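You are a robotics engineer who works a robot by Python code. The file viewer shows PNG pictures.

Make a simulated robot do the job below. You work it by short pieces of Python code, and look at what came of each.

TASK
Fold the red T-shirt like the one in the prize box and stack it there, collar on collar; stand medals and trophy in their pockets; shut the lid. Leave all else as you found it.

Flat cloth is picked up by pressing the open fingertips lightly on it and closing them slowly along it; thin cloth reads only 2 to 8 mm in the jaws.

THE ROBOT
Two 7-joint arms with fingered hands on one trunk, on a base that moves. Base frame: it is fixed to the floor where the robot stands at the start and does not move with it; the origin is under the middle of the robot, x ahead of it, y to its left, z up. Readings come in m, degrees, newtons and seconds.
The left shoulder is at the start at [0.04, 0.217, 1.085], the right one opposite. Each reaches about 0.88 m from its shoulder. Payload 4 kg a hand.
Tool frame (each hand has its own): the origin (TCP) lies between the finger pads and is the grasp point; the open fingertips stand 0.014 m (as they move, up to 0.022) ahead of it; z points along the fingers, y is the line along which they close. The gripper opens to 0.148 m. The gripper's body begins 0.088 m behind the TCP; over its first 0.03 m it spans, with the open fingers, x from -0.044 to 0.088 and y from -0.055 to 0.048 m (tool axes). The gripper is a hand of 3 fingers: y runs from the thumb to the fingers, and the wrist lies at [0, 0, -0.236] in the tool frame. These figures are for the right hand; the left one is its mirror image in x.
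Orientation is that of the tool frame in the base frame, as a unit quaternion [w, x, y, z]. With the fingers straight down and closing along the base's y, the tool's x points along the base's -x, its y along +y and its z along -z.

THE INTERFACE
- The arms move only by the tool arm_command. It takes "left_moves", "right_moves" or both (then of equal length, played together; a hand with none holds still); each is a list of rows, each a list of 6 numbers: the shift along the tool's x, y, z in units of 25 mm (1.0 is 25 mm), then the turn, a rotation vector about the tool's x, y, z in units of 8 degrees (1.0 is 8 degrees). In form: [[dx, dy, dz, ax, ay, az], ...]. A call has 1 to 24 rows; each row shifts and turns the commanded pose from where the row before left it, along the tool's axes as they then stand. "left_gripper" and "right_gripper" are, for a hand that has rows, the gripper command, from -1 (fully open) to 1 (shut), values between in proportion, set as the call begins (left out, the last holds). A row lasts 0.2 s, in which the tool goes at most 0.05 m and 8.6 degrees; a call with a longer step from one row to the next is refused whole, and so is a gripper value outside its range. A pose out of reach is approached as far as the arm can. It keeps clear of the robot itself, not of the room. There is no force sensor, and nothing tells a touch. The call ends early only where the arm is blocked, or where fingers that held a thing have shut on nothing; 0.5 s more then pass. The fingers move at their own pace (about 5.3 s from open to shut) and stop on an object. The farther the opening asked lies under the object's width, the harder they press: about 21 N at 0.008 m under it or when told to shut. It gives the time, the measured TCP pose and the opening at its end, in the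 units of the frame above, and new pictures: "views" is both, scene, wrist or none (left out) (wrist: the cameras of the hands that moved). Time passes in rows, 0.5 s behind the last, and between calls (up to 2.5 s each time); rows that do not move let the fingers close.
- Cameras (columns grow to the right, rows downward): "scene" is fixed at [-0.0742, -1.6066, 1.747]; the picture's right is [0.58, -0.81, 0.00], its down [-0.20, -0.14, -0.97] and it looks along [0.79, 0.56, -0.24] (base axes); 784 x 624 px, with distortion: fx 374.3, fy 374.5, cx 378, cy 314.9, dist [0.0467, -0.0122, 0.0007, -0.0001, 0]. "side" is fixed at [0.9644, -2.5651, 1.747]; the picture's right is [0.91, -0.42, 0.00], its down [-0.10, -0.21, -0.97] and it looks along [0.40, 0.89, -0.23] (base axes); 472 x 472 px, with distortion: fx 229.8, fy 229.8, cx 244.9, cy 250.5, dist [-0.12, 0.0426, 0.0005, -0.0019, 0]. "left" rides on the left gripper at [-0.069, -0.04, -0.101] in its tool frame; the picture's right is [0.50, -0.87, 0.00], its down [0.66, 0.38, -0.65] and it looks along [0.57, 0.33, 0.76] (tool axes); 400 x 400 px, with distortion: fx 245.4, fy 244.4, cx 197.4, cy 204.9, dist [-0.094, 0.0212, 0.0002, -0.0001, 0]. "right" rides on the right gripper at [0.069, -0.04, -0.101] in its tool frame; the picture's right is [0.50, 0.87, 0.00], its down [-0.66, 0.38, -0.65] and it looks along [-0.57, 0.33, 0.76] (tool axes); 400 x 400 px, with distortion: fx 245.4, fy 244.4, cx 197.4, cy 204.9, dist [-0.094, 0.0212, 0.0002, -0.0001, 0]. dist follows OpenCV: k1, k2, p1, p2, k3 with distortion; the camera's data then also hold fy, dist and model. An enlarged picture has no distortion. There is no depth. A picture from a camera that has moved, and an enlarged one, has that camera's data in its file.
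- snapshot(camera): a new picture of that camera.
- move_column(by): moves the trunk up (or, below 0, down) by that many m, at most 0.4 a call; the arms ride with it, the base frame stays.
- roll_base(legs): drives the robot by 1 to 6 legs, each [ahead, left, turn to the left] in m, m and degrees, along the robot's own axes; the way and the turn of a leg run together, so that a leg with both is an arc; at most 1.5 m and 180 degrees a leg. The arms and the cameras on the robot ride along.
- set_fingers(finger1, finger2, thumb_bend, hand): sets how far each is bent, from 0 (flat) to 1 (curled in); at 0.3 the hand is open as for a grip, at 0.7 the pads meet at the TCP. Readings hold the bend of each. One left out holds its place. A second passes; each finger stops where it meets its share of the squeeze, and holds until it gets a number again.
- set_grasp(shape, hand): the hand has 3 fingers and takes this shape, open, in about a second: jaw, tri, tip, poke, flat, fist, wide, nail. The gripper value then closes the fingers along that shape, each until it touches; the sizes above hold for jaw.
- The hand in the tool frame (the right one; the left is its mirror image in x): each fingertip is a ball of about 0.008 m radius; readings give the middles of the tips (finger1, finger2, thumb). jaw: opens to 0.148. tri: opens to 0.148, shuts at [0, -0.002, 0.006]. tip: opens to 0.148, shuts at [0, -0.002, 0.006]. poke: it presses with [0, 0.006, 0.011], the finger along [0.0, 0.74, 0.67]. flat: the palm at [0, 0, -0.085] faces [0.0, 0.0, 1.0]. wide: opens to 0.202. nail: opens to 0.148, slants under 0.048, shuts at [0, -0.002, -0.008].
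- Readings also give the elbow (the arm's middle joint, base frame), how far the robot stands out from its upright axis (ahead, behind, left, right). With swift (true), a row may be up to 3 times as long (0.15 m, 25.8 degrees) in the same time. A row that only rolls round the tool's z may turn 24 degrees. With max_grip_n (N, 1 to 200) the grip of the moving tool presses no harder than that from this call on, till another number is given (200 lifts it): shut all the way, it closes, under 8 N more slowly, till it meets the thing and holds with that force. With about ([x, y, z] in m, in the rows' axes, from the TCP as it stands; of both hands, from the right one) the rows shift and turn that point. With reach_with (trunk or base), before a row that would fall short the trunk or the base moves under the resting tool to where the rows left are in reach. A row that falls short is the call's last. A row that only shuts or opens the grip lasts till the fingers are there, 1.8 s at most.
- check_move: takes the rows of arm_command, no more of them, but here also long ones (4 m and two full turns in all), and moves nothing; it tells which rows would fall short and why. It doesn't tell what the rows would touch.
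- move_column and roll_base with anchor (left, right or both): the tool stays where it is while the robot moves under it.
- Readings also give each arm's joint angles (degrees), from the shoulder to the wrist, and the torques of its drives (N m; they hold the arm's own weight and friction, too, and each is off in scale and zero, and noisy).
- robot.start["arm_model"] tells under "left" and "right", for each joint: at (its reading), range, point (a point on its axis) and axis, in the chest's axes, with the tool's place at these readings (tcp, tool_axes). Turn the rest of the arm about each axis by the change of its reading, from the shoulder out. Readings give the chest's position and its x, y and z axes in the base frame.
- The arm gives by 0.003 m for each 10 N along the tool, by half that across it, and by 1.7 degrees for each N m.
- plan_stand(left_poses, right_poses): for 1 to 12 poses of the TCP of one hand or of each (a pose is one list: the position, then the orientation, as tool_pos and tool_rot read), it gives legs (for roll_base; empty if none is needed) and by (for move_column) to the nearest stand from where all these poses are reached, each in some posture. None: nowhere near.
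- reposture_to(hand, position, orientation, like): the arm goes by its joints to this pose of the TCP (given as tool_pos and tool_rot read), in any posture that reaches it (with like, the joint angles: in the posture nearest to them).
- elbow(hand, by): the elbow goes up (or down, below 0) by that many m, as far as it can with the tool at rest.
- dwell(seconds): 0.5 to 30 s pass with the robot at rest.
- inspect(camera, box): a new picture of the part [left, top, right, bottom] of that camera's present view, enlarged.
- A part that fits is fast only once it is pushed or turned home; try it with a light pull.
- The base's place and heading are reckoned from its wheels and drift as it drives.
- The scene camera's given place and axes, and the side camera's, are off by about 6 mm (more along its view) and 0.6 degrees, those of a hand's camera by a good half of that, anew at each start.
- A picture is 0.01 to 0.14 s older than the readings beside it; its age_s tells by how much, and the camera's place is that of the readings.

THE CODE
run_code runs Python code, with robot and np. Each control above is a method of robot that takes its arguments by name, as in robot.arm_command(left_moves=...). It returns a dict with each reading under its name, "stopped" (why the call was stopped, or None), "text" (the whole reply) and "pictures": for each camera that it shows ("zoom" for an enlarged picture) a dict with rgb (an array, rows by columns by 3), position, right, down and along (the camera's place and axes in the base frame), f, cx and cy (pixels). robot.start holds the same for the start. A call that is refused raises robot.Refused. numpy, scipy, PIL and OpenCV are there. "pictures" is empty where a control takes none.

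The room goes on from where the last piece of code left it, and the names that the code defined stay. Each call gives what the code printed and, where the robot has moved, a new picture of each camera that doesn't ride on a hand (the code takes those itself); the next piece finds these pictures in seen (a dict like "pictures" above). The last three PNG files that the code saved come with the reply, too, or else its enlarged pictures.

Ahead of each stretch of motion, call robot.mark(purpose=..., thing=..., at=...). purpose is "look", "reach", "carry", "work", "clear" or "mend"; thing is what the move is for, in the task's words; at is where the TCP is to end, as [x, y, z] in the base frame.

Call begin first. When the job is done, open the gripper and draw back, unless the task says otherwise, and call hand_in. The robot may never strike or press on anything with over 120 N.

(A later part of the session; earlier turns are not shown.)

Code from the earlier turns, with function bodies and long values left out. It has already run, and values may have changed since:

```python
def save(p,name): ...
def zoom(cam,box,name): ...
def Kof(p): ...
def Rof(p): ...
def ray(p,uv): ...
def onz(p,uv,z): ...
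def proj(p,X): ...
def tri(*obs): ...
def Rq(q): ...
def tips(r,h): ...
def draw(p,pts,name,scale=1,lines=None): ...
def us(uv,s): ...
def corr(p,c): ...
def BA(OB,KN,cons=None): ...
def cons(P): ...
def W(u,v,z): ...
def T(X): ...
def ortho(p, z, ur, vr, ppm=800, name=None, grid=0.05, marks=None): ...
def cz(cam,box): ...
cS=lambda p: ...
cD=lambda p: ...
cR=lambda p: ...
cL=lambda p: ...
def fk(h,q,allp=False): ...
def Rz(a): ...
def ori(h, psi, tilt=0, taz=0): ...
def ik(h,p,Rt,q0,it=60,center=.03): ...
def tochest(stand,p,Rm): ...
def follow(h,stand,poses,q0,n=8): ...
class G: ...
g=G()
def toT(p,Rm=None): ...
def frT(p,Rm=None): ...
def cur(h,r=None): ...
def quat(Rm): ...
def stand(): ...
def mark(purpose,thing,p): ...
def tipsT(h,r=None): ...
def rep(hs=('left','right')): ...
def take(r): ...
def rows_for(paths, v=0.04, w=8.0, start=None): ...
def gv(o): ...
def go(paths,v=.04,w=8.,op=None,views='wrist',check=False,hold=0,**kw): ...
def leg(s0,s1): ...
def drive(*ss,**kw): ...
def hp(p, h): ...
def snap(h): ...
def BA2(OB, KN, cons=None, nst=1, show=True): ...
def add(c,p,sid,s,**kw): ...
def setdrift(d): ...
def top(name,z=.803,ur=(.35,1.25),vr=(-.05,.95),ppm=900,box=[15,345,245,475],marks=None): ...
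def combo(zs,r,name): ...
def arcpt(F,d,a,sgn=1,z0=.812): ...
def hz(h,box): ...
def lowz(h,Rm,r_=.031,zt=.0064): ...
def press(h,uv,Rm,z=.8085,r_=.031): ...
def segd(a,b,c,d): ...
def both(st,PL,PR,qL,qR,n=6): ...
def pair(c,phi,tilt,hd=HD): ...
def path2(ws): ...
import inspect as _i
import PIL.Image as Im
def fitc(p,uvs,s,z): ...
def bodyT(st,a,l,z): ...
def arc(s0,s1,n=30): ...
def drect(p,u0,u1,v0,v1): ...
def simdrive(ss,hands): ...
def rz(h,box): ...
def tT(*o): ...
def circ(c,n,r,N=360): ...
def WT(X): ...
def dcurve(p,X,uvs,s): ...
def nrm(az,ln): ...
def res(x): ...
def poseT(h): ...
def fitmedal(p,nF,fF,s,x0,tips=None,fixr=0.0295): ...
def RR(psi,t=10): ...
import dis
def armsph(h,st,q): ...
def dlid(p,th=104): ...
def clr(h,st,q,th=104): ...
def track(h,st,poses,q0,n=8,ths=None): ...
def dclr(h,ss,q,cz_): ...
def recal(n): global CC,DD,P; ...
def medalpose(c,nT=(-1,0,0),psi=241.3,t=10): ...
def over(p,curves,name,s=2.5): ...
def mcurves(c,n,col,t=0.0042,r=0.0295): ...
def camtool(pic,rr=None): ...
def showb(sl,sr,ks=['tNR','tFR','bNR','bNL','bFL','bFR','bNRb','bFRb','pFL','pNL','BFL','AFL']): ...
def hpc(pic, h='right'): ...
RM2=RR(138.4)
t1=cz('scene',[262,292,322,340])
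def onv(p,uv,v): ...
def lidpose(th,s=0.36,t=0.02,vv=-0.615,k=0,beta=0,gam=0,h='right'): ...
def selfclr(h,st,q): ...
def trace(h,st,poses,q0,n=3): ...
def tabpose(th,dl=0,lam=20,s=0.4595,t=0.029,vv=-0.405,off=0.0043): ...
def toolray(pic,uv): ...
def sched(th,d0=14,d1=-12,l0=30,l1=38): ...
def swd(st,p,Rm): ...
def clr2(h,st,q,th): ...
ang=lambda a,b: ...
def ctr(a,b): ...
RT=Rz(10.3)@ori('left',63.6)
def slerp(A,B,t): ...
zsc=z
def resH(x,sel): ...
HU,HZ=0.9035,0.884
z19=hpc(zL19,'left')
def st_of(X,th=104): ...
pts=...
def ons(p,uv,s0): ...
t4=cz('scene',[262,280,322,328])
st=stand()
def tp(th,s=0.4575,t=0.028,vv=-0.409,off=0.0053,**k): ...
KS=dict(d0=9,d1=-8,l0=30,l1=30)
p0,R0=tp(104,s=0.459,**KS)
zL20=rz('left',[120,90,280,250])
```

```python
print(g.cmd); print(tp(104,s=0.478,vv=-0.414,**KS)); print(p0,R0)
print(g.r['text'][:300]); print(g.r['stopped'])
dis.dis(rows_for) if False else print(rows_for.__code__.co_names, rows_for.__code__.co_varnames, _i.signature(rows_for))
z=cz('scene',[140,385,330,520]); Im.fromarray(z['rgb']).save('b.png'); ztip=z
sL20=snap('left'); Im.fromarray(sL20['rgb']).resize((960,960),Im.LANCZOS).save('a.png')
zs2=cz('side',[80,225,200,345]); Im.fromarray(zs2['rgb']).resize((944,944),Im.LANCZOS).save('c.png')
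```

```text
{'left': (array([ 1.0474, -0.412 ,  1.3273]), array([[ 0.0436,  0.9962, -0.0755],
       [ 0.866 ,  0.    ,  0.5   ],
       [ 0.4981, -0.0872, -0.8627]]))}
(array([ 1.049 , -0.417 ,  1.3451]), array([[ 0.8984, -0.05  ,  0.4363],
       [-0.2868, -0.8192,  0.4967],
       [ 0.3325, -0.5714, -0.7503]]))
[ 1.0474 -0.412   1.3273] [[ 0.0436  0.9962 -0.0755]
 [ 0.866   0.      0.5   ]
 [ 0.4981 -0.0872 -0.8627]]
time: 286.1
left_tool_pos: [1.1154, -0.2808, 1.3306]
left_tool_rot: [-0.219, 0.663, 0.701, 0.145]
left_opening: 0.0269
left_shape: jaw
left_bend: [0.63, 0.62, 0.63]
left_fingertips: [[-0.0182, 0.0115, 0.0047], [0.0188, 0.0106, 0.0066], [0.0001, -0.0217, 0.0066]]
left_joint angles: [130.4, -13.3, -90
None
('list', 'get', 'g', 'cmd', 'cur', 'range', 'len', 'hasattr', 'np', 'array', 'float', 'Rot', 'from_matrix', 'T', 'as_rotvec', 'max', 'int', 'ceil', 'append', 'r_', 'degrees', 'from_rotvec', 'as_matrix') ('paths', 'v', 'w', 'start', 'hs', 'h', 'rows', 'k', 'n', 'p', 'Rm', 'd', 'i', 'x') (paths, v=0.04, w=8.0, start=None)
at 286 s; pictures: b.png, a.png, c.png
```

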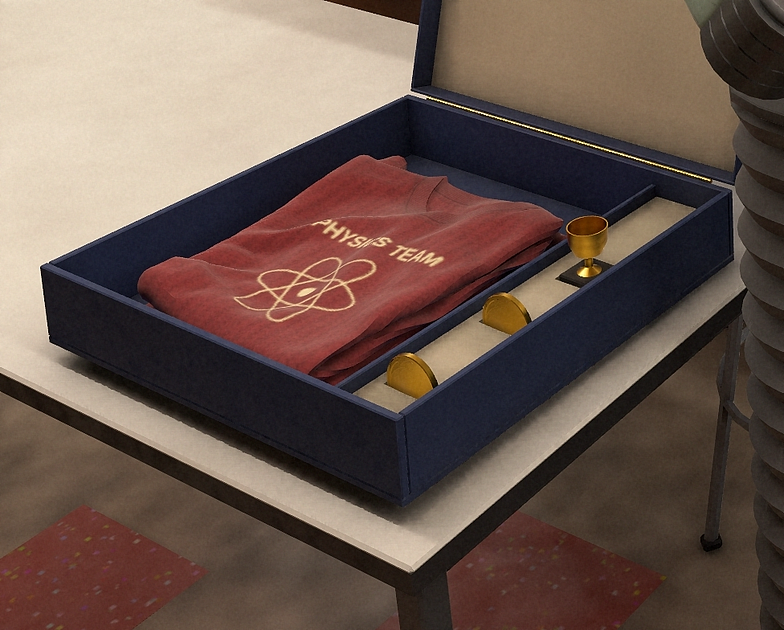

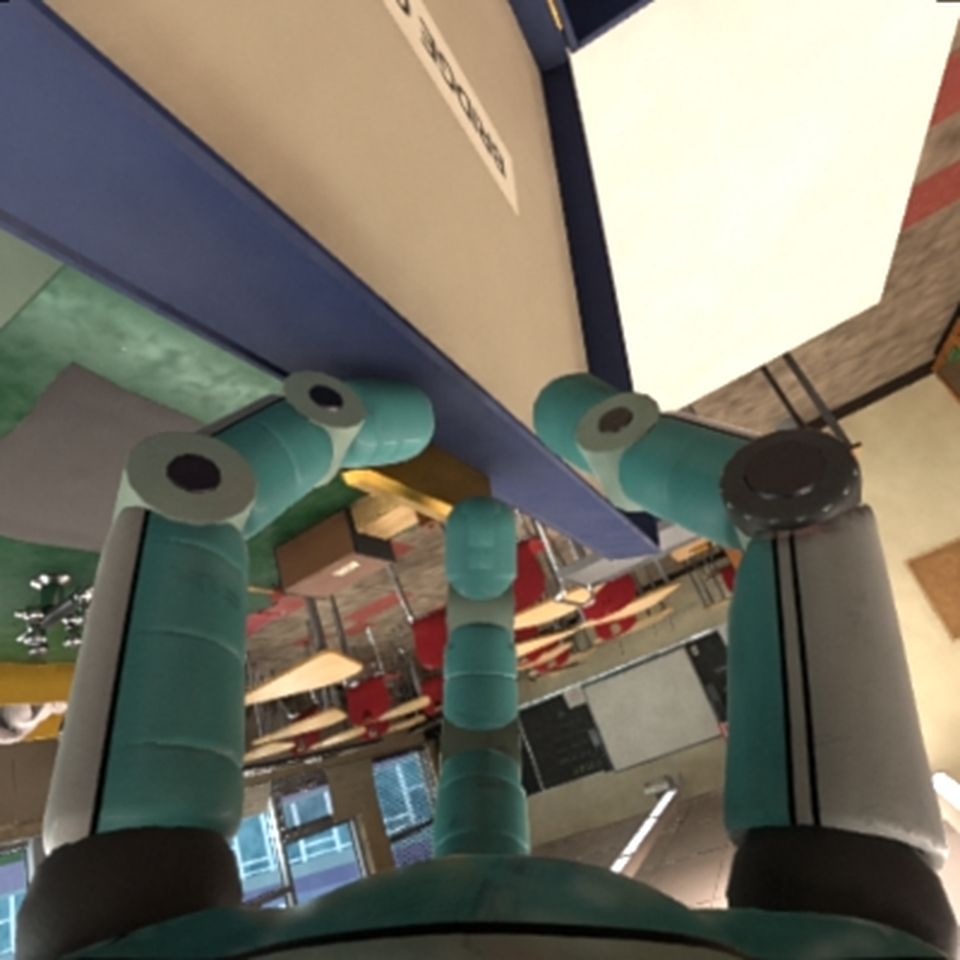

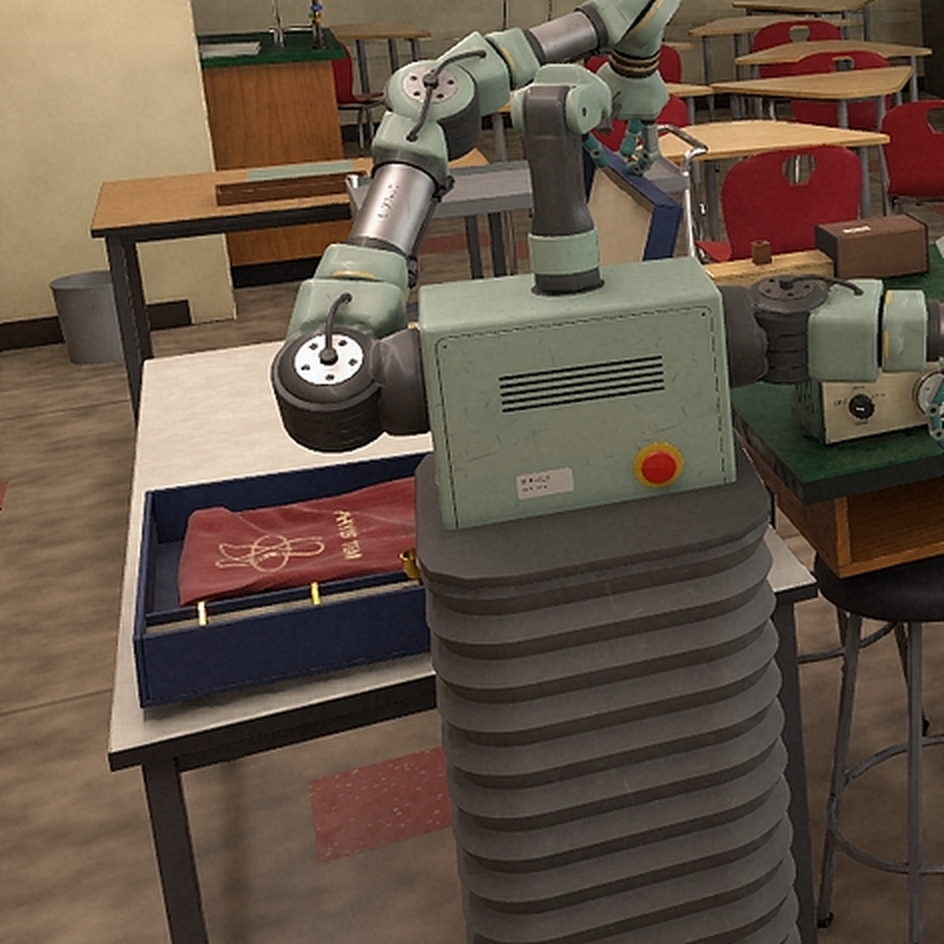

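```python
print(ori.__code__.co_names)
Rtab=R0.copy(); ptab=p0.copy()
R0=np.diag([-1.,1.,-1.])
print(np.abs(Rz(10.3)@ori('left',63.6)-RT).max(), np.abs(RR(138.4)-RM2).max(), np.abs(tp(104,s=0.459,**KS)[1]-Rtab).max())
a_=np.radians(104); dL=np.array([-np.cos(a_),0,np.sin(a_)]); mL=np.array([np.sin(a_),0,np.cos(a_)])
mark('mend','prize box',ptab-mL*0.033+dL*0.004)
go({'left':[(ptab-mL*0.033+dL*0.004,Rtab)]},v=0.0035,views='none'); rep(('left',))
print([st_of(x).round(4).tolist() for x in tipsT('left')])
z=cz('scene',[140,385,330,520]); Im.fromarray(z['rgb']).save('b.png'); zset=z
zL21=rz('left',[120,90,280,250]); Im.fromarray(zL21['rgb']).resize((1000,1000),Im.LANCZOS).save('a.png'); z21=hpc(zL21,'left')
```

```text
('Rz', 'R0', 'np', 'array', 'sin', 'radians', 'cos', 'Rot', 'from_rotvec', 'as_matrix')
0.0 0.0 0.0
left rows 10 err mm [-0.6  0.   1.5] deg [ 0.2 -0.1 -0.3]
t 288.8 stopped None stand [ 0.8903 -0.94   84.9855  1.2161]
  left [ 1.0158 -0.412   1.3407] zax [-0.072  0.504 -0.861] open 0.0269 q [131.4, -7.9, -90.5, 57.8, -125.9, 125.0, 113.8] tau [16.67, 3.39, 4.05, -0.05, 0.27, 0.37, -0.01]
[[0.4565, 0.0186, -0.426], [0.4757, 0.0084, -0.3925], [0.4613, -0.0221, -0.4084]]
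at 289 s; pictures: scene, side, b.png, a.png
```

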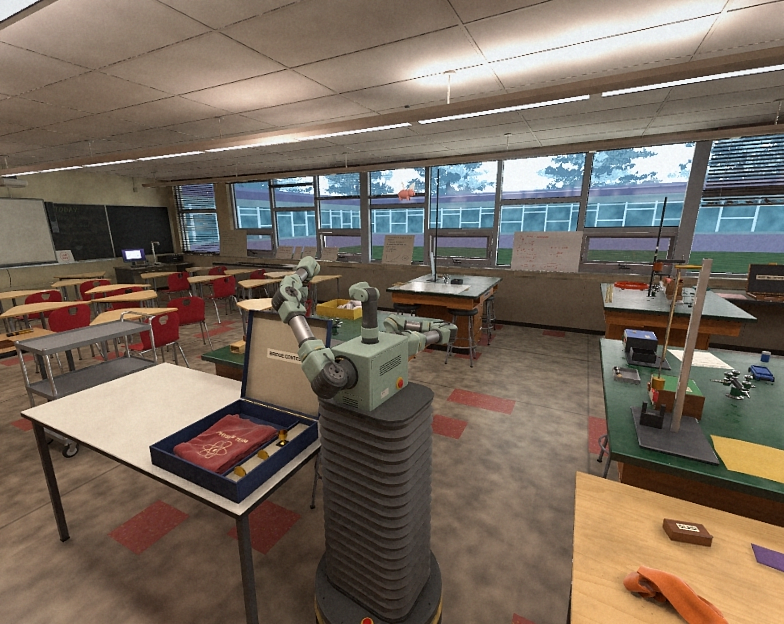

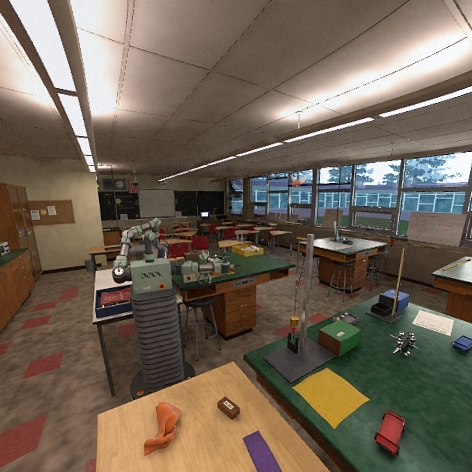

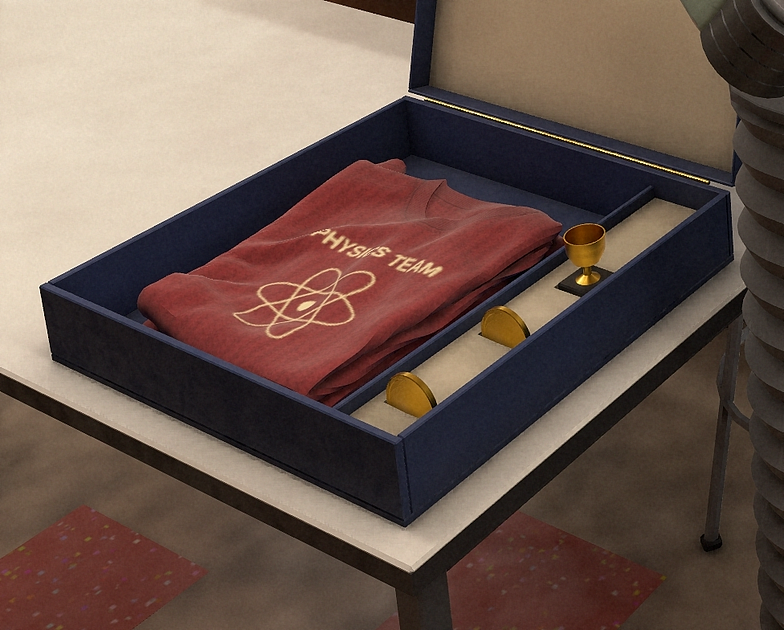

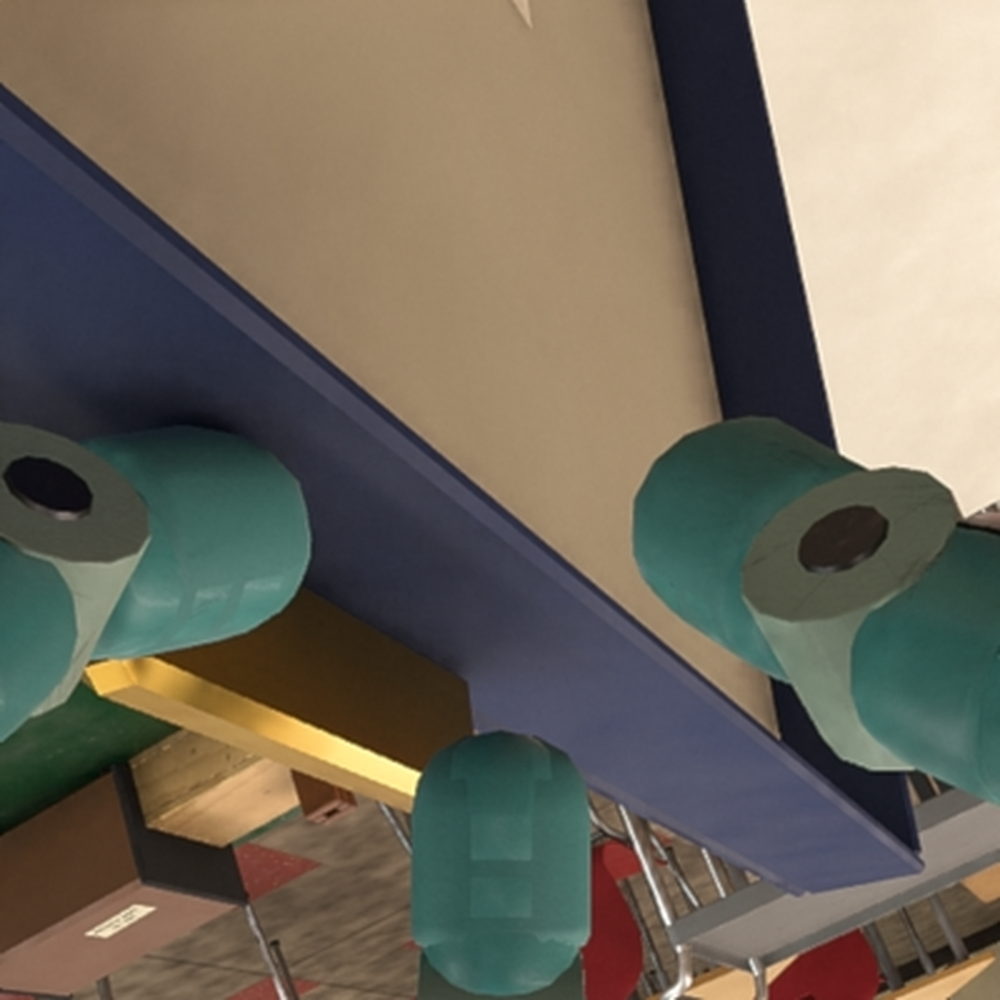

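```python
pA=ptab-mL*0.035+dL*0.028
go({'left':[(pA,Rtab)]},v=0.007,views='none'); rep(('left',))
print([st_of(x).round(4).tolist() for x in tipsT('left')])
z=cz('scene',[140,385,330,520]); Im.fromarray(z['rgb']).save('b.png'); zset=z
zL22=rz('left',[120,90,280,250]); Im.fromarray(zL22['rgb']).resize((1000,1000),Im.LANCZOS).save('a.png'); z22=hpc(zL22,'left')
d=np.abs(zset['rgb'].astype(int)-zsc['rgb'].astype(int)).sum(2); Im.fromarray(np.clip(d*2,0,255).astype('uint8')).save('c.png')
```

```text
left rows 4 err mm [-1.2 -1.2  1. ] deg [ 0.1 -0.1 -0.1]
t 290.8 stopped None stand [ 0.8902 -0.94   85.0855  1.2161]
  left [ 1.0191 -0.4132  1.3639] zax [-0.073  0.502 -0.862] open 0.0266 q [134.0, -10.4, -91.8, 50.7, -124.5, 126.4, 108.4] tau [17.26, 5.61, 3.58, -0.86, -0.47, -0.1, -0.03]
[[0.4809, 0.0093, -0.4258], [0.499, 0.006, -0.3936], [0.4846, -0.0245, -0.4097]]
at 291 s; pictures: scene, side, b.png, a.png, c.png
```

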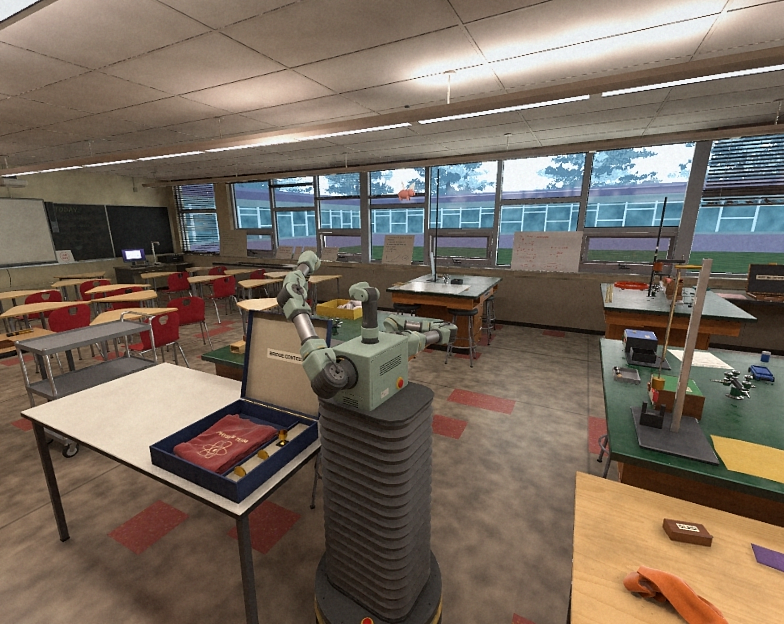

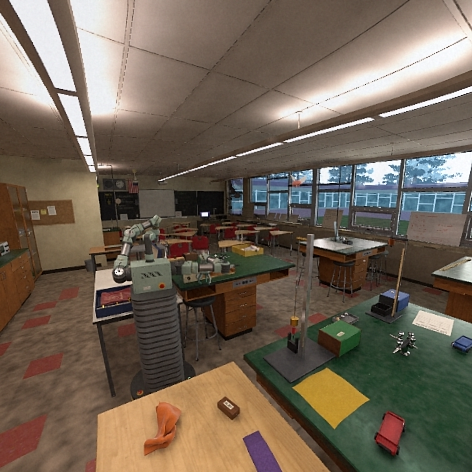

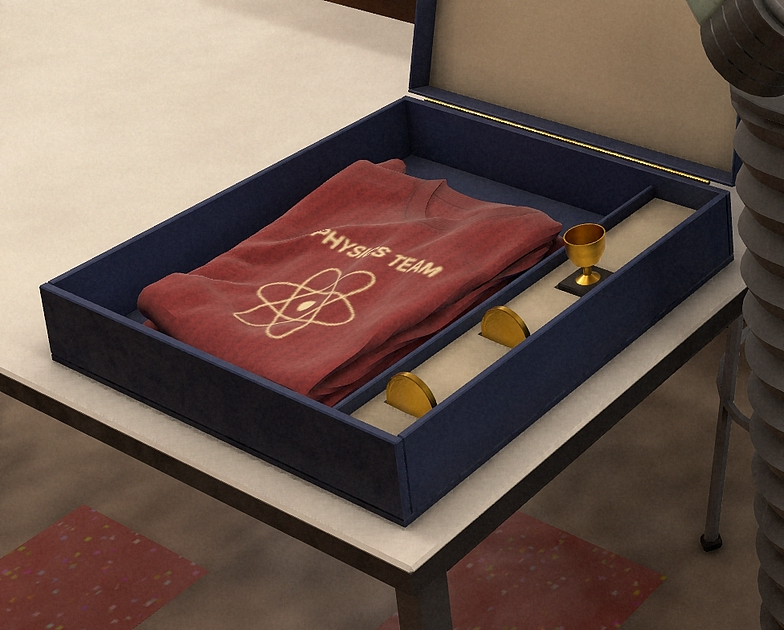

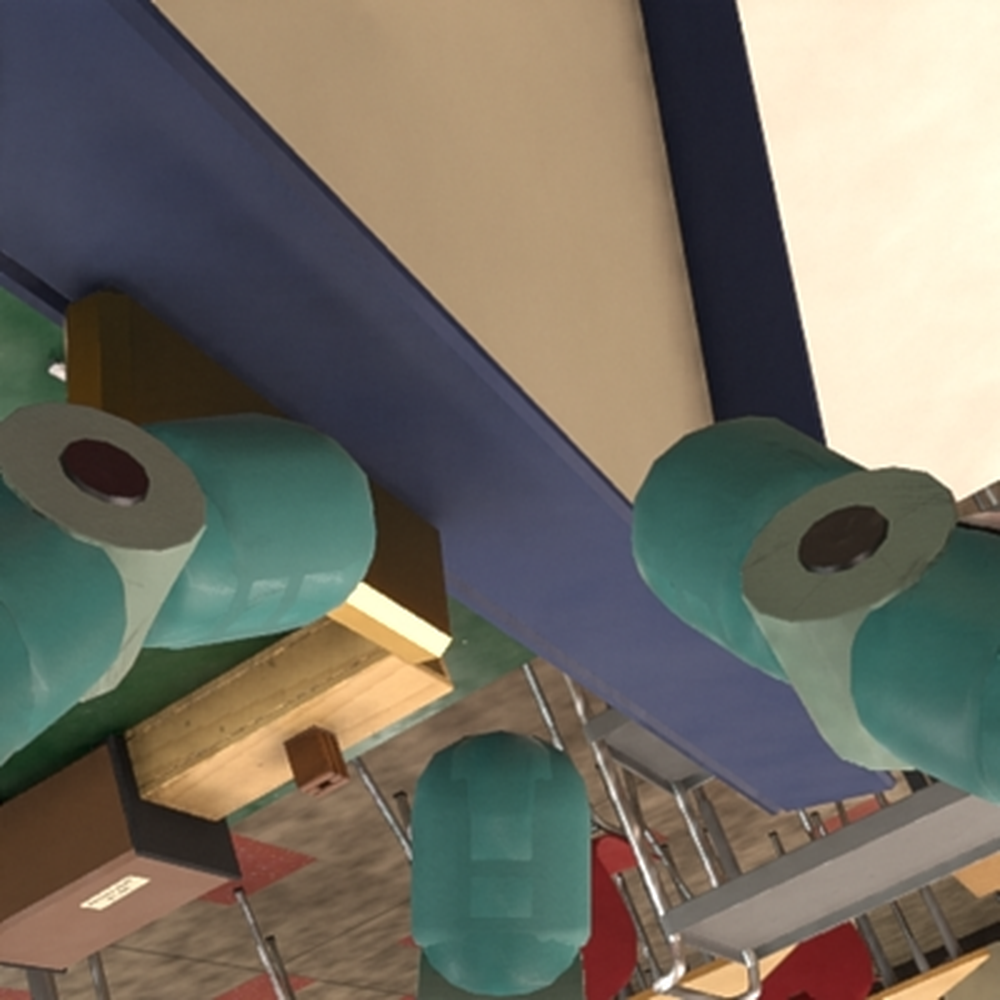

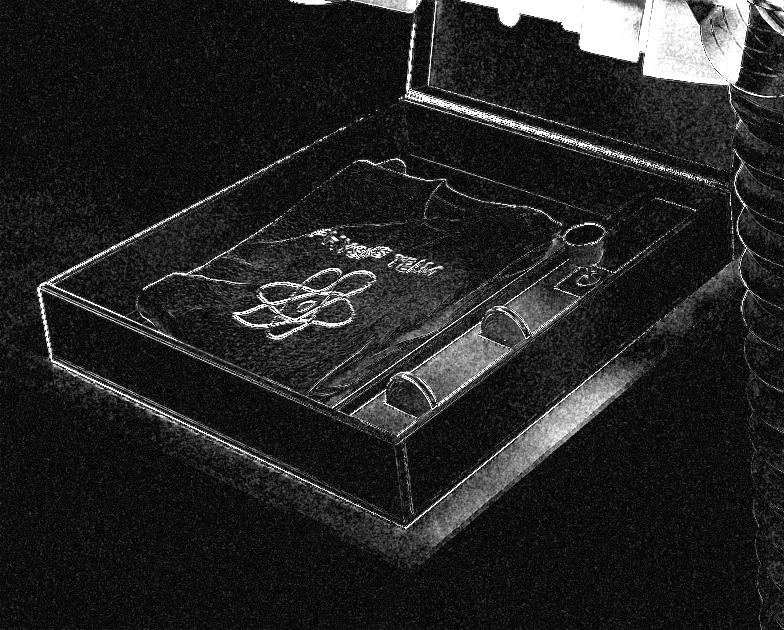

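```python
for s0 in (0.443,0.445,0.447,0.449):
    print(s0,'root',[ons(z22,us(uv,2.5),s0)[1:].round(4).tolist() for uv in [(124,293),(439,530),(66,308)]],'rim',[ons(z22,us(uv,2.5),s0)[1:].round(4).tolist() for uv in [(180,0),(630,503)]],'far',[ons(z22,us(uv,2.5),s0)[1:].round(4).tolist() for uv in [(893,785),(778,811)]])
def tS(*o):
    r=tri(*o); return st_of(T(r[0])).round(4),r[1]
print('near root',tS((z19,us((482,395),2.5)),(z22,us((124,293),2.5))))
print('far root',tS((z21,us((468,680),2.5)),(z22,us((439,530),2.5))))
print('far corner',tS((z21,us((921,868),2.5)),(z22,us((893,785),2.5))))
print('near top',tS((z19,us((487,527),2.5)),(z21,us((150,657),2.5))))
for vv in (-0.354,-0.357,-0.36): print(vv,st_of(onv(z22,us((452,638),2.5),vv)).round(4),st_of(onv(z22,us((439,530),2.5),vv)).round(4))
```

```text
0.443 root [[0.0292, -0.4198], [0.0289, -0.3499], [0.0356, -0.4211]] rim [[0.001, -0.4478], [0.003, -0.3402]] far [[0.0043, -0.1426], [0.0354, -0.1411]]
0.445 root [[0.0274, -0.4221], [0.0271, -0.3536], [0.0338, -0.4234]] rim [[-0.0002, -0.4495], [0.0018, -0.3442]] far [[0.0031, -0.1508], [0.0335, -0.1493]]
0.447 root [[0.0257, -0.4243], [0.0254, -0.3574], [0.0319, -0.4256]] rim [[-0.0013, -0.4512], [0.0006, -0.3481]] far [[0.0018, -0.1589], [0.0316, -0.1575]]
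0.449 root [[0.0239, -0.4266], [0.0236, -0.3611], [0.03, -0.4278]] rim [[-0.0025, -0.4528], [-0.0006, -0.3521]] far [[0.0006, -0.1671], [0.0297, -0.1656]]
near root (array([ 0.4512,  0.0221, -0.4289]), [0.0001, 0.0001])
far root (array([ 0.4465,  0.0258, -0.3565]), [0.0, 0.0])
far corner (array([ 0.4437,  0.004 , -0.1454]), [0.0001, 0.0001])
near top (array([ 0.4653,  0.0227, -0.4279]), [0.0003, 0.0003])
-0.354 [ 0.4617  0.0268 -0.354 ] [ 0.4452  0.027  -0.354 ]
-0.357 [ 0.463   0.0254 -0.357 ] [ 0.4468  0.0256 -0.357 ]
-0.36 [ 0.4643  0.024  -0.36  ] [ 0.4484  0.0242 -0.36  ]
at 291 s; pictures: none, as the robot has not moved
```

```python
def sgo(paths,nmax,**kw):
    rows=rows_for(paths,kw.get('v',.04),kw.get('w',8.0))
    rows=rows[0] if isinstance(rows,tuple) else rows
    n=len(next(iter(rows.values()))); rot=max(np.abs(np.array(r)[:,3:]).sum(0).max()*8 for r in rows.values())
    print('planned rows',n,'turn %.1f'%rot); assert n<=nmax
    return go(paths,**kw)
TT=0.0305
pB,RB=tp(104,s=0.484,t=TT,**KS); pC,RC=tp(104,s=0.4585,t=TT,**KS)
assert np.abs(RB-Rtab).max()<1e-9 and np.abs(RC-Rtab).max()<1e-9
mark('reach','lid',pC)
sgo({'left':[(pB,RB),(pC,RC)]},9,v=[.014,.007],views='none'); rep(('left',))
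print([st_of(x).round(4).tolist() for x in tipsT('left')])
zL23=rz('left',[120,90,280,250]); Im.fromarray(zL23['rgb']).resize((1000,1000),Im.LANCZOS).save('a.png'); z23=hpc(zL23,'left')
```

```text
planned rows 7 turn 0.0
left rows 7 err mm [-1.4 -0.9  1.6] deg [ 0.3 -0.  -0.2]
t 292.6 stopped None stand [ 0.8903 -0.94   85.0855  1.2162]
  left [ 1.0483 -0.4129  1.3278] zax [-0.074  0.505 -0.86 ] open 0.0266 q [130.5, -13.4, -91.3, 51.8, -125.6, 123.6, 114.1] tau [16.05, 5.37, 3.63, -0.19, 0.04, 0.35, -0.03]
[[0.4529, 0.0464, -0.4256], [0.4711, 0.0431, -0.3934], [0.4571, 0.0139, -0.4103]]
at 293 s; pictures: scene, side, a.png
```

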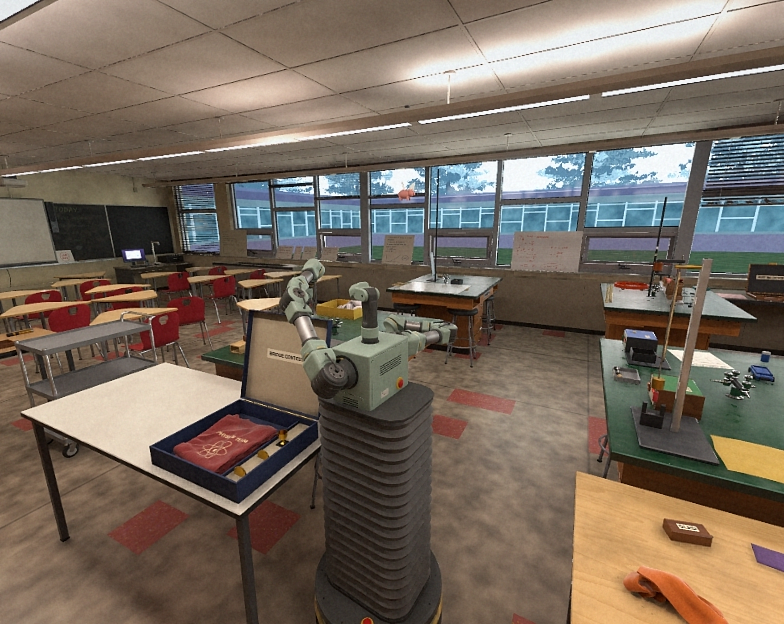

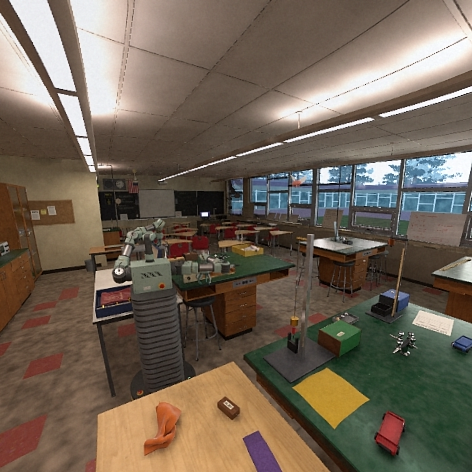

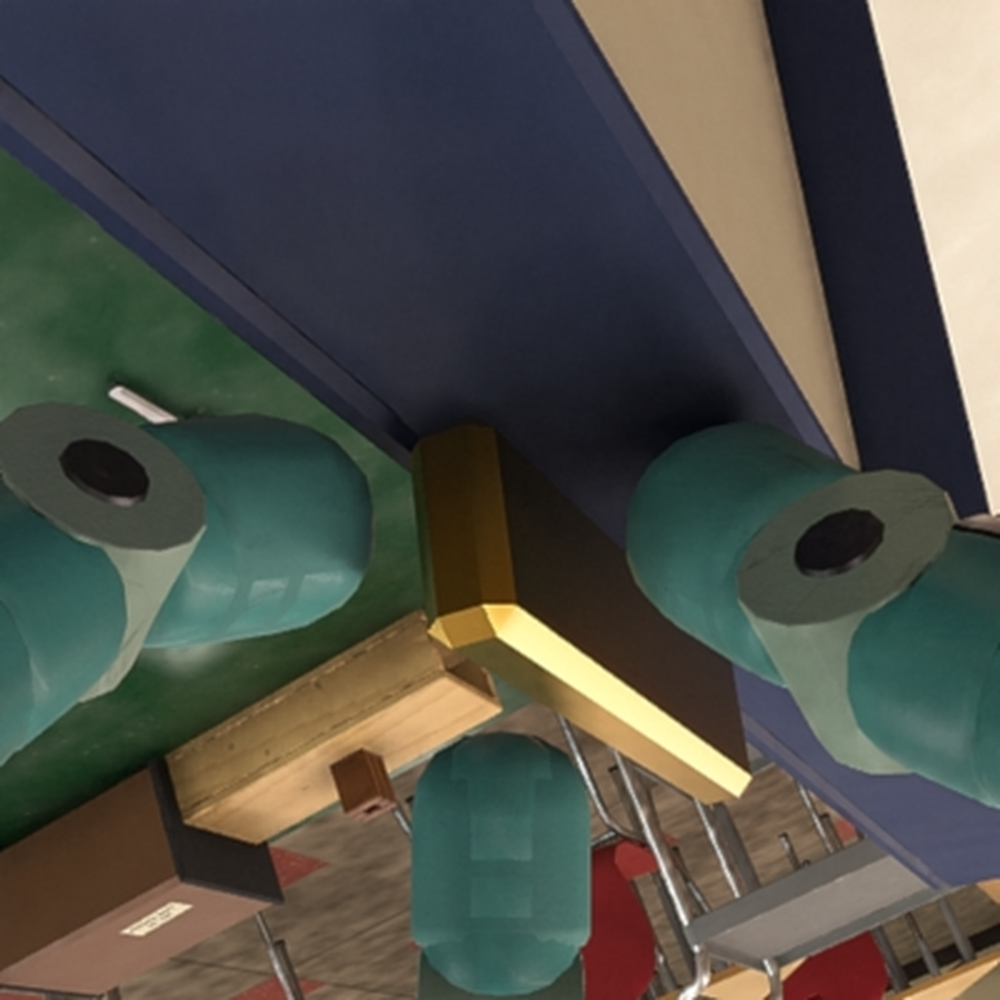

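```python
print('near root',tS((z23,us((493,428),2.5)),(z22,us((124,293),2.5))))
print('far top',tS((z23,us((751,778),2.5)),(z22,us((452,638),2.5))))
print('near top',[st_of(onv(z23,us(uv,2.5),-0.4245)).round(4) for uv in [(515,603),(428,630),(497,637)]])
sgo({'left':[(pC,RC)]},1,op={'left':0.0},hold=6,max_grip_n=10,views='none'); rep(('left',))
print([st_of(x).round(4).tolist() for x in tipsT('left')])
zL24=rz('left',[120,90,280,250]); Im.fromarray(zL24['rgb']).resize((1000,1000),Im.LANCZOS).save('a.png'); z24=hpc(zL24,'left')
```

```text
near root (array([ 0.448 ,  0.0248, -0.4254]), [0.0, 0.0])
far top (array([ 0.4636,  0.0249, -0.3581]), [0.0001, 0.0001])
near top [array([ 0.4632,  0.0252, -0.4245]), array([ 0.4634,  0.0331, -0.4245]), array([ 0.4656,  0.0271, -0.4245])]
planned rows 1 turn 0.0
left rows 7 err mm [-1.3 -1.   0.4] deg [ 0.1  0.1 -0.1]
t 295.2 stopped None stand [ 0.8903 -0.94   85.0855  1.2161]
  left [ 1.0484 -0.413   1.3266] zax [-0.075  0.502 -0.862] open 0.0101 q [130.4, -13.4, -91.3, 51.8, -125.5, 123.6, 114.1] tau [17.99, 5.29, 3.38, -0.74, -0.18, 0.19, 0.03]
[[0.4572, 0.0393, -0.4179], [0.4653, 0.0387, -0.4048], [0.4574, 0.0204, -0.4099]]
at 295 s; pictures: scene, side, a.png
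```

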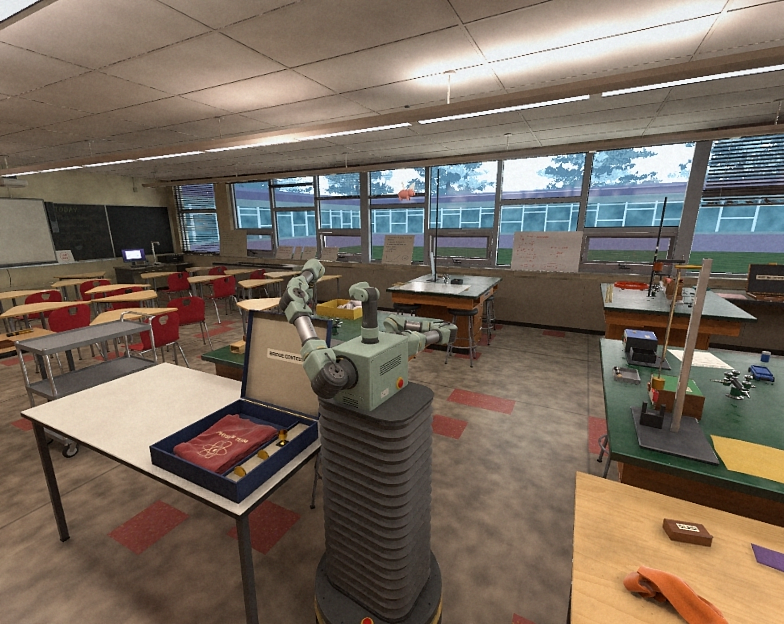

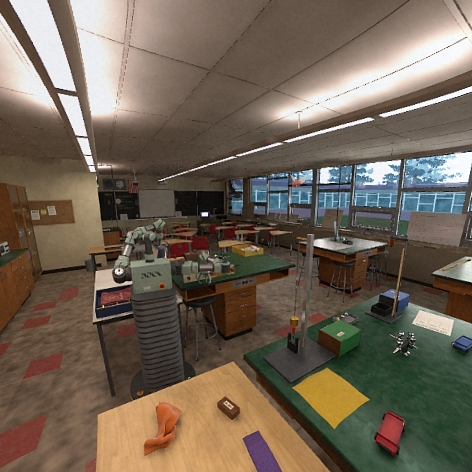

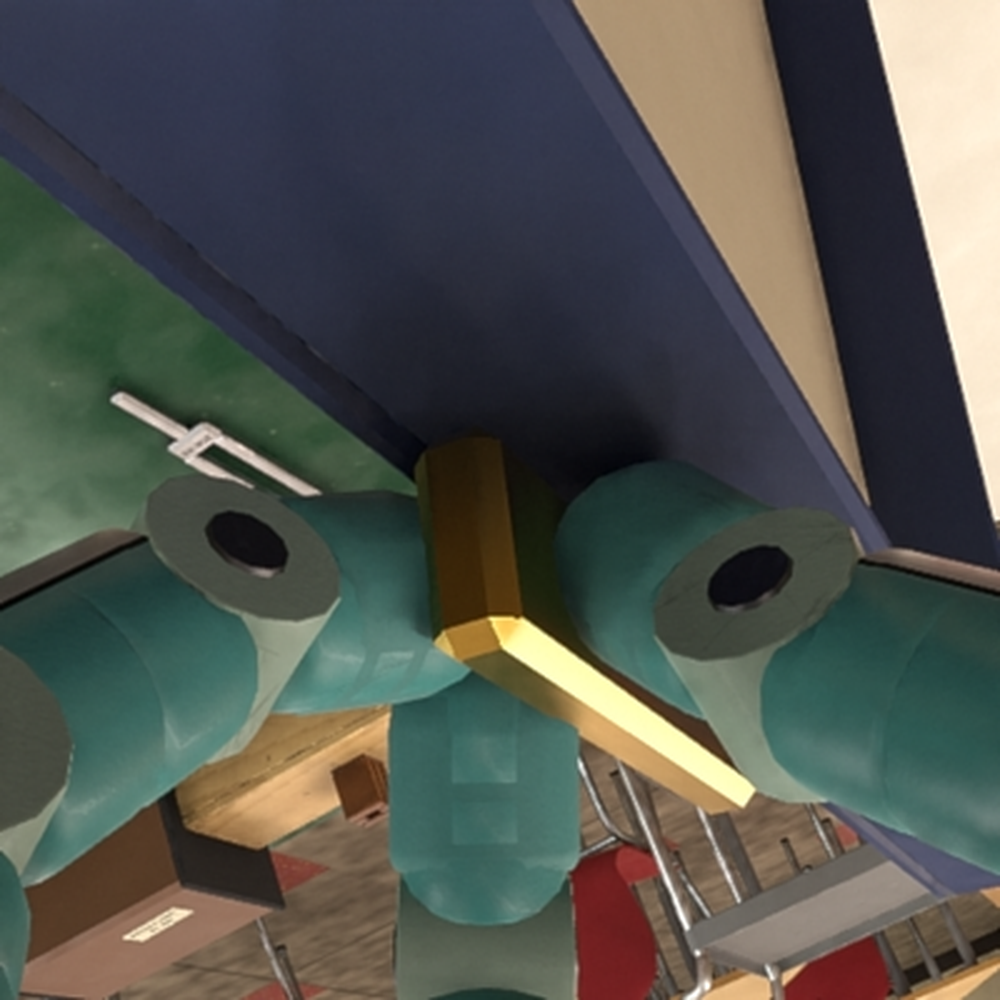

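```python
pin0=np.array([HU,0,HZ])+0.4585*dL+TT*mL
HU,HZ=0.905,0.8845
SS,TT,_=st_of(pin0); print(SS,TT); assert np.abs(tp(104,s=SS,t=TT,**KS)[0]-pC).max()<1e-6
def swing(a,b,step=2.5,ds=0.0,**kw):
    n=int(np.ceil(abs(a-b)/step)); A=np.linspace(a,b,n+1)[1:]
    r=sgo({'left':[tp(th,s=SS+ds*(i+1)/n,t=TT,**KS) for i,th in enumerate(A)]},n+1,v=.04,views='none',**kw); rep(('left',))
    pa,_=cur('left'); pc_,_=tp(b,s=SS+ds,t=TT,**KS); print('err s,t,v mm',((st_of(pa,b)-st_of(pc_,b))*1000).round(1),'tips',[st_of(x,b).round(4).tolist() for x in tipsT('left')])
    zz=rz('left',[120,90,280,250]); Im.fromarray(zz['rgb']).resize((1000,1000),Im.LANCZOS).save('a.png'); return hpc(zz,'left')
mark('work','lid',tp(0,s=SS,t=TT,**KS)[0])
z25=swing(104,72)
```

```text
0.4576519692934626 0.029165517358385885
planned rows 13 turn 23.2
left rows 13 err mm [-1.3 -1.2 -1.1] deg [0.1 0.1 0.2]
t 298.5 stopped None stand [ 0.8903 -0.94   85.0855  1.2171]
  left [ 0.793  -0.4132  1.3345] zax [ 0.318  0.502 -0.804] open 0.0098 q [117.3, 38.6, -68.1, 100.4, -122.7, 116.0, 129.5] tau [18.96, -2.65, 7.05, -0.42, -0.72, -0.71, -0.06]
err s,t,v mm [-0.6 -1.6 -1.2] tips [[0.4543, 0.037, -0.419], [0.4633, 0.0365, -0.4044], [0.4567, 0.0172, -0.4101]]
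at 298 s; pictures: scene, side, a.png
```

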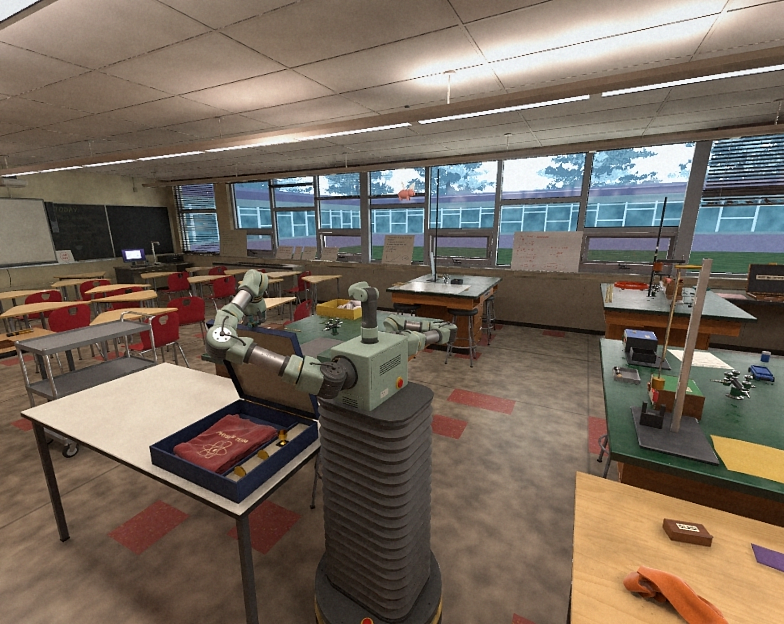

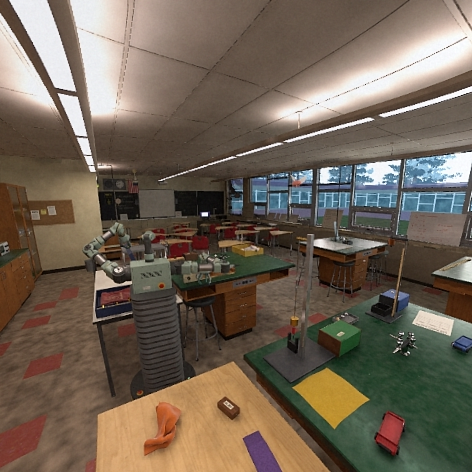

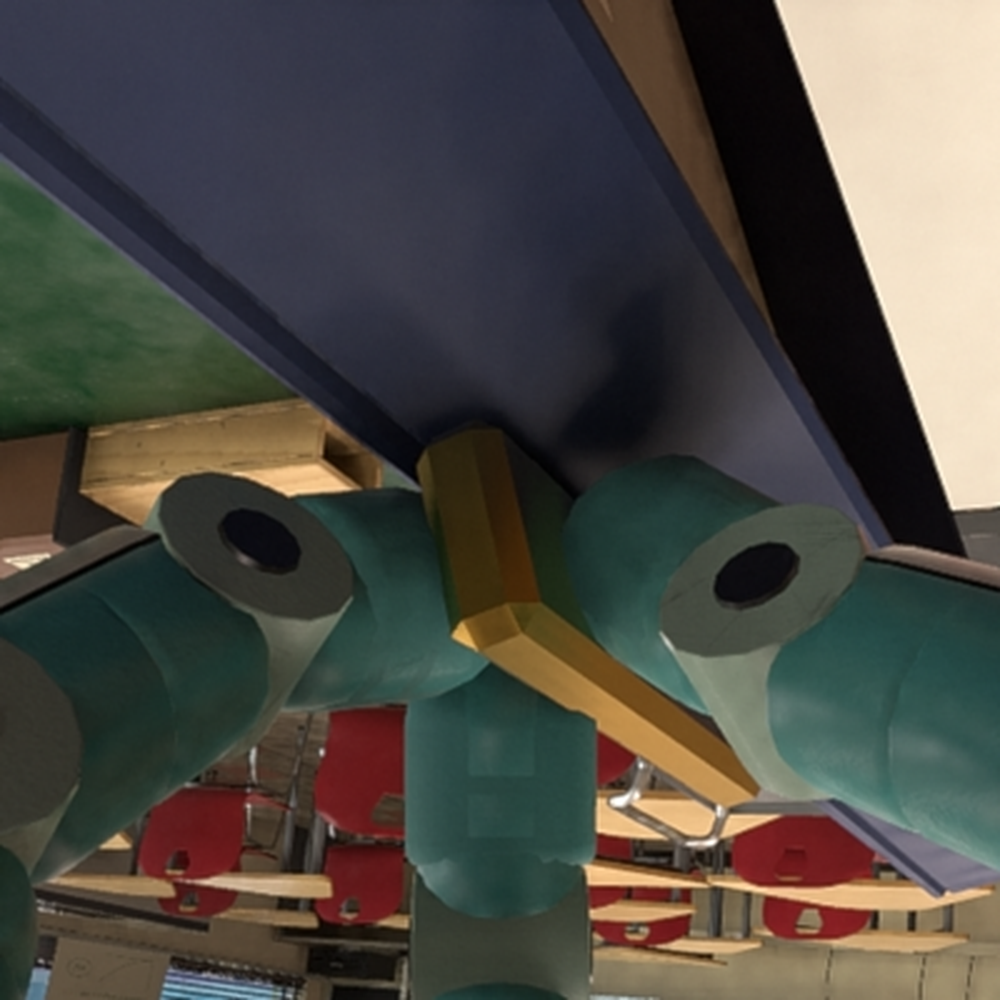

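```python
print([st_of(onv(z24,us(uv,2.5),-0.4245)).round(4) for uv in [(521,617),(497,439)]],[st_of(onv(z25,us(uv,2.5),-0.4245),72).round(4) for uv in [(541,601),(500,431)]])
z26=swing(72,30)
```

```text
[array([ 0.4627,  0.0239, -0.4245]), array([ 0.4466,  0.024 , -0.4245])] [array([ 0.4616,  0.0227, -0.4245]), array([ 0.4457,  0.0228, -0.4245])]
planned rows 17 turn 30.4
left rows 17 err mm [-0.5 -1.4 -1.6] deg [-0.2  0.2 -0.1]
t 302.5 stopped None stand [ 0.8903 -0.94   85.0855  1.2171]
  left [ 0.5213 -0.4134  1.1443] zax [ 0.725  0.497 -0.477] open 0.0095 q [60.3, 88.5, -52.0, 96.8, -60.8, 64.1, 90.1] tau [12.66, 10.31, 9.59, -0.91, 0.53, -1.04, -0.09]
err s,t,v mm [-0.3 -1.6 -1.4] tips [[0.4535, 0.0365, -0.4192], [0.4628, 0.0359, -0.4048], [0.4583, 0.0172, -0.4102]]
at 302 s; pictures: scene, side, a.png
```

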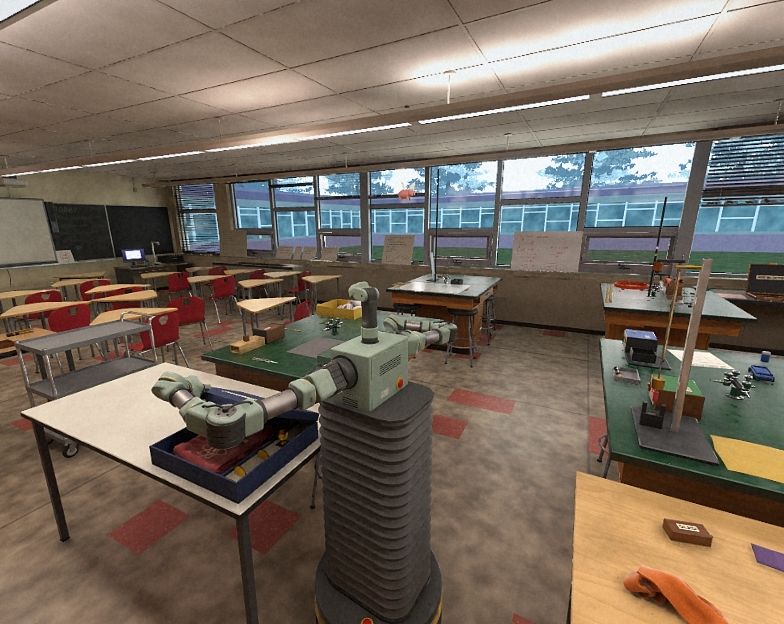

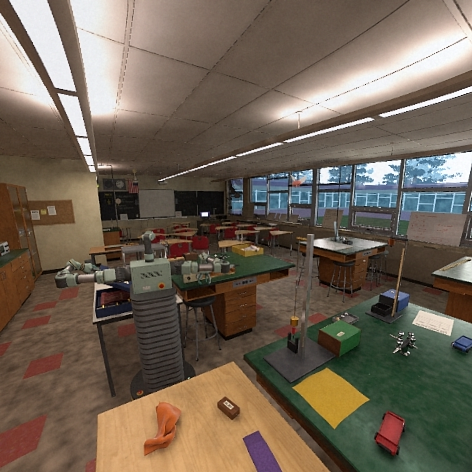

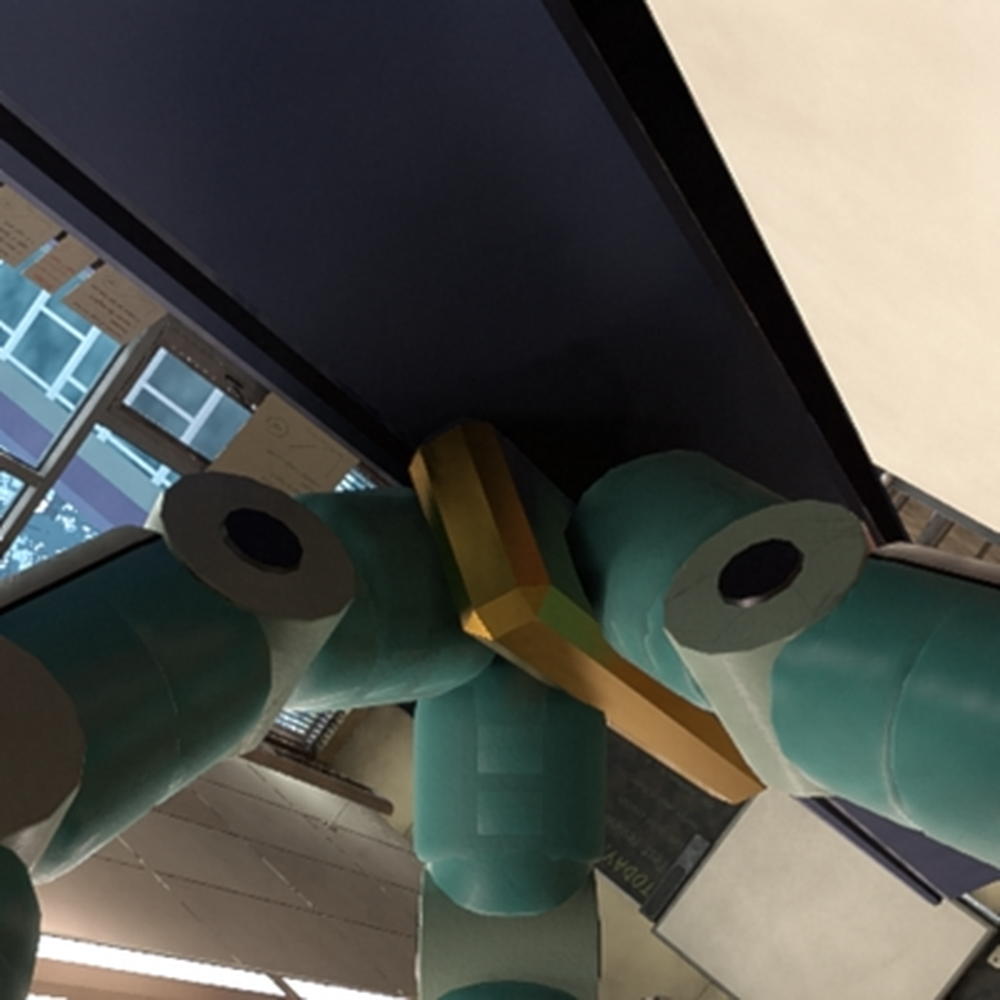

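```python
print([st_of(onv(z26,us(uv,2.5),-0.4245),30).round(4) for uv in [(550,586),(492,424)]])
z27=swing(30,2,ds=-0.001); SS-=0.001
z=cz('scene',[140,385,330,520]); Im.fromarray(z['rgb']).save('b.png')
sL25=snap('left'); Im.fromarray(sL25['rgb']).resize((960,960),Im.LANCZOS).save('c.png')
```

```text
[array([ 0.4618,  0.0219, -0.4245]), array([ 0.4458,  0.0217, -0.4245])]
planned rows 12 turn 20.3
left rows 12 err mm [-1.4 -1.6 -0.9] deg [ 0.  -0.1 -0.1]
t 305.4 stopped None stand [ 0.8903 -0.94   85.0855  1.2172]
  left [ 0.4441 -0.4136  0.9348] zax [ 0.855  0.498 -0.144] open 0.0095 q [35.7, 70.5, -63.0, 51.2, -25.4, 91.0, 29.4] tau [13.06, 15.73, 6.57, -0.07, 1.6, 0.83, -0.14]
err s,t,v mm [ 1.3 -0.9 -1.6] tips [[0.4545, 0.0373, -0.4181], [0.4616, 0.0368, -0.4052], [0.4582, 0.017, -0.4092]]
at 305 s; pictures: scene, side, a.png, b.png, c.png
```

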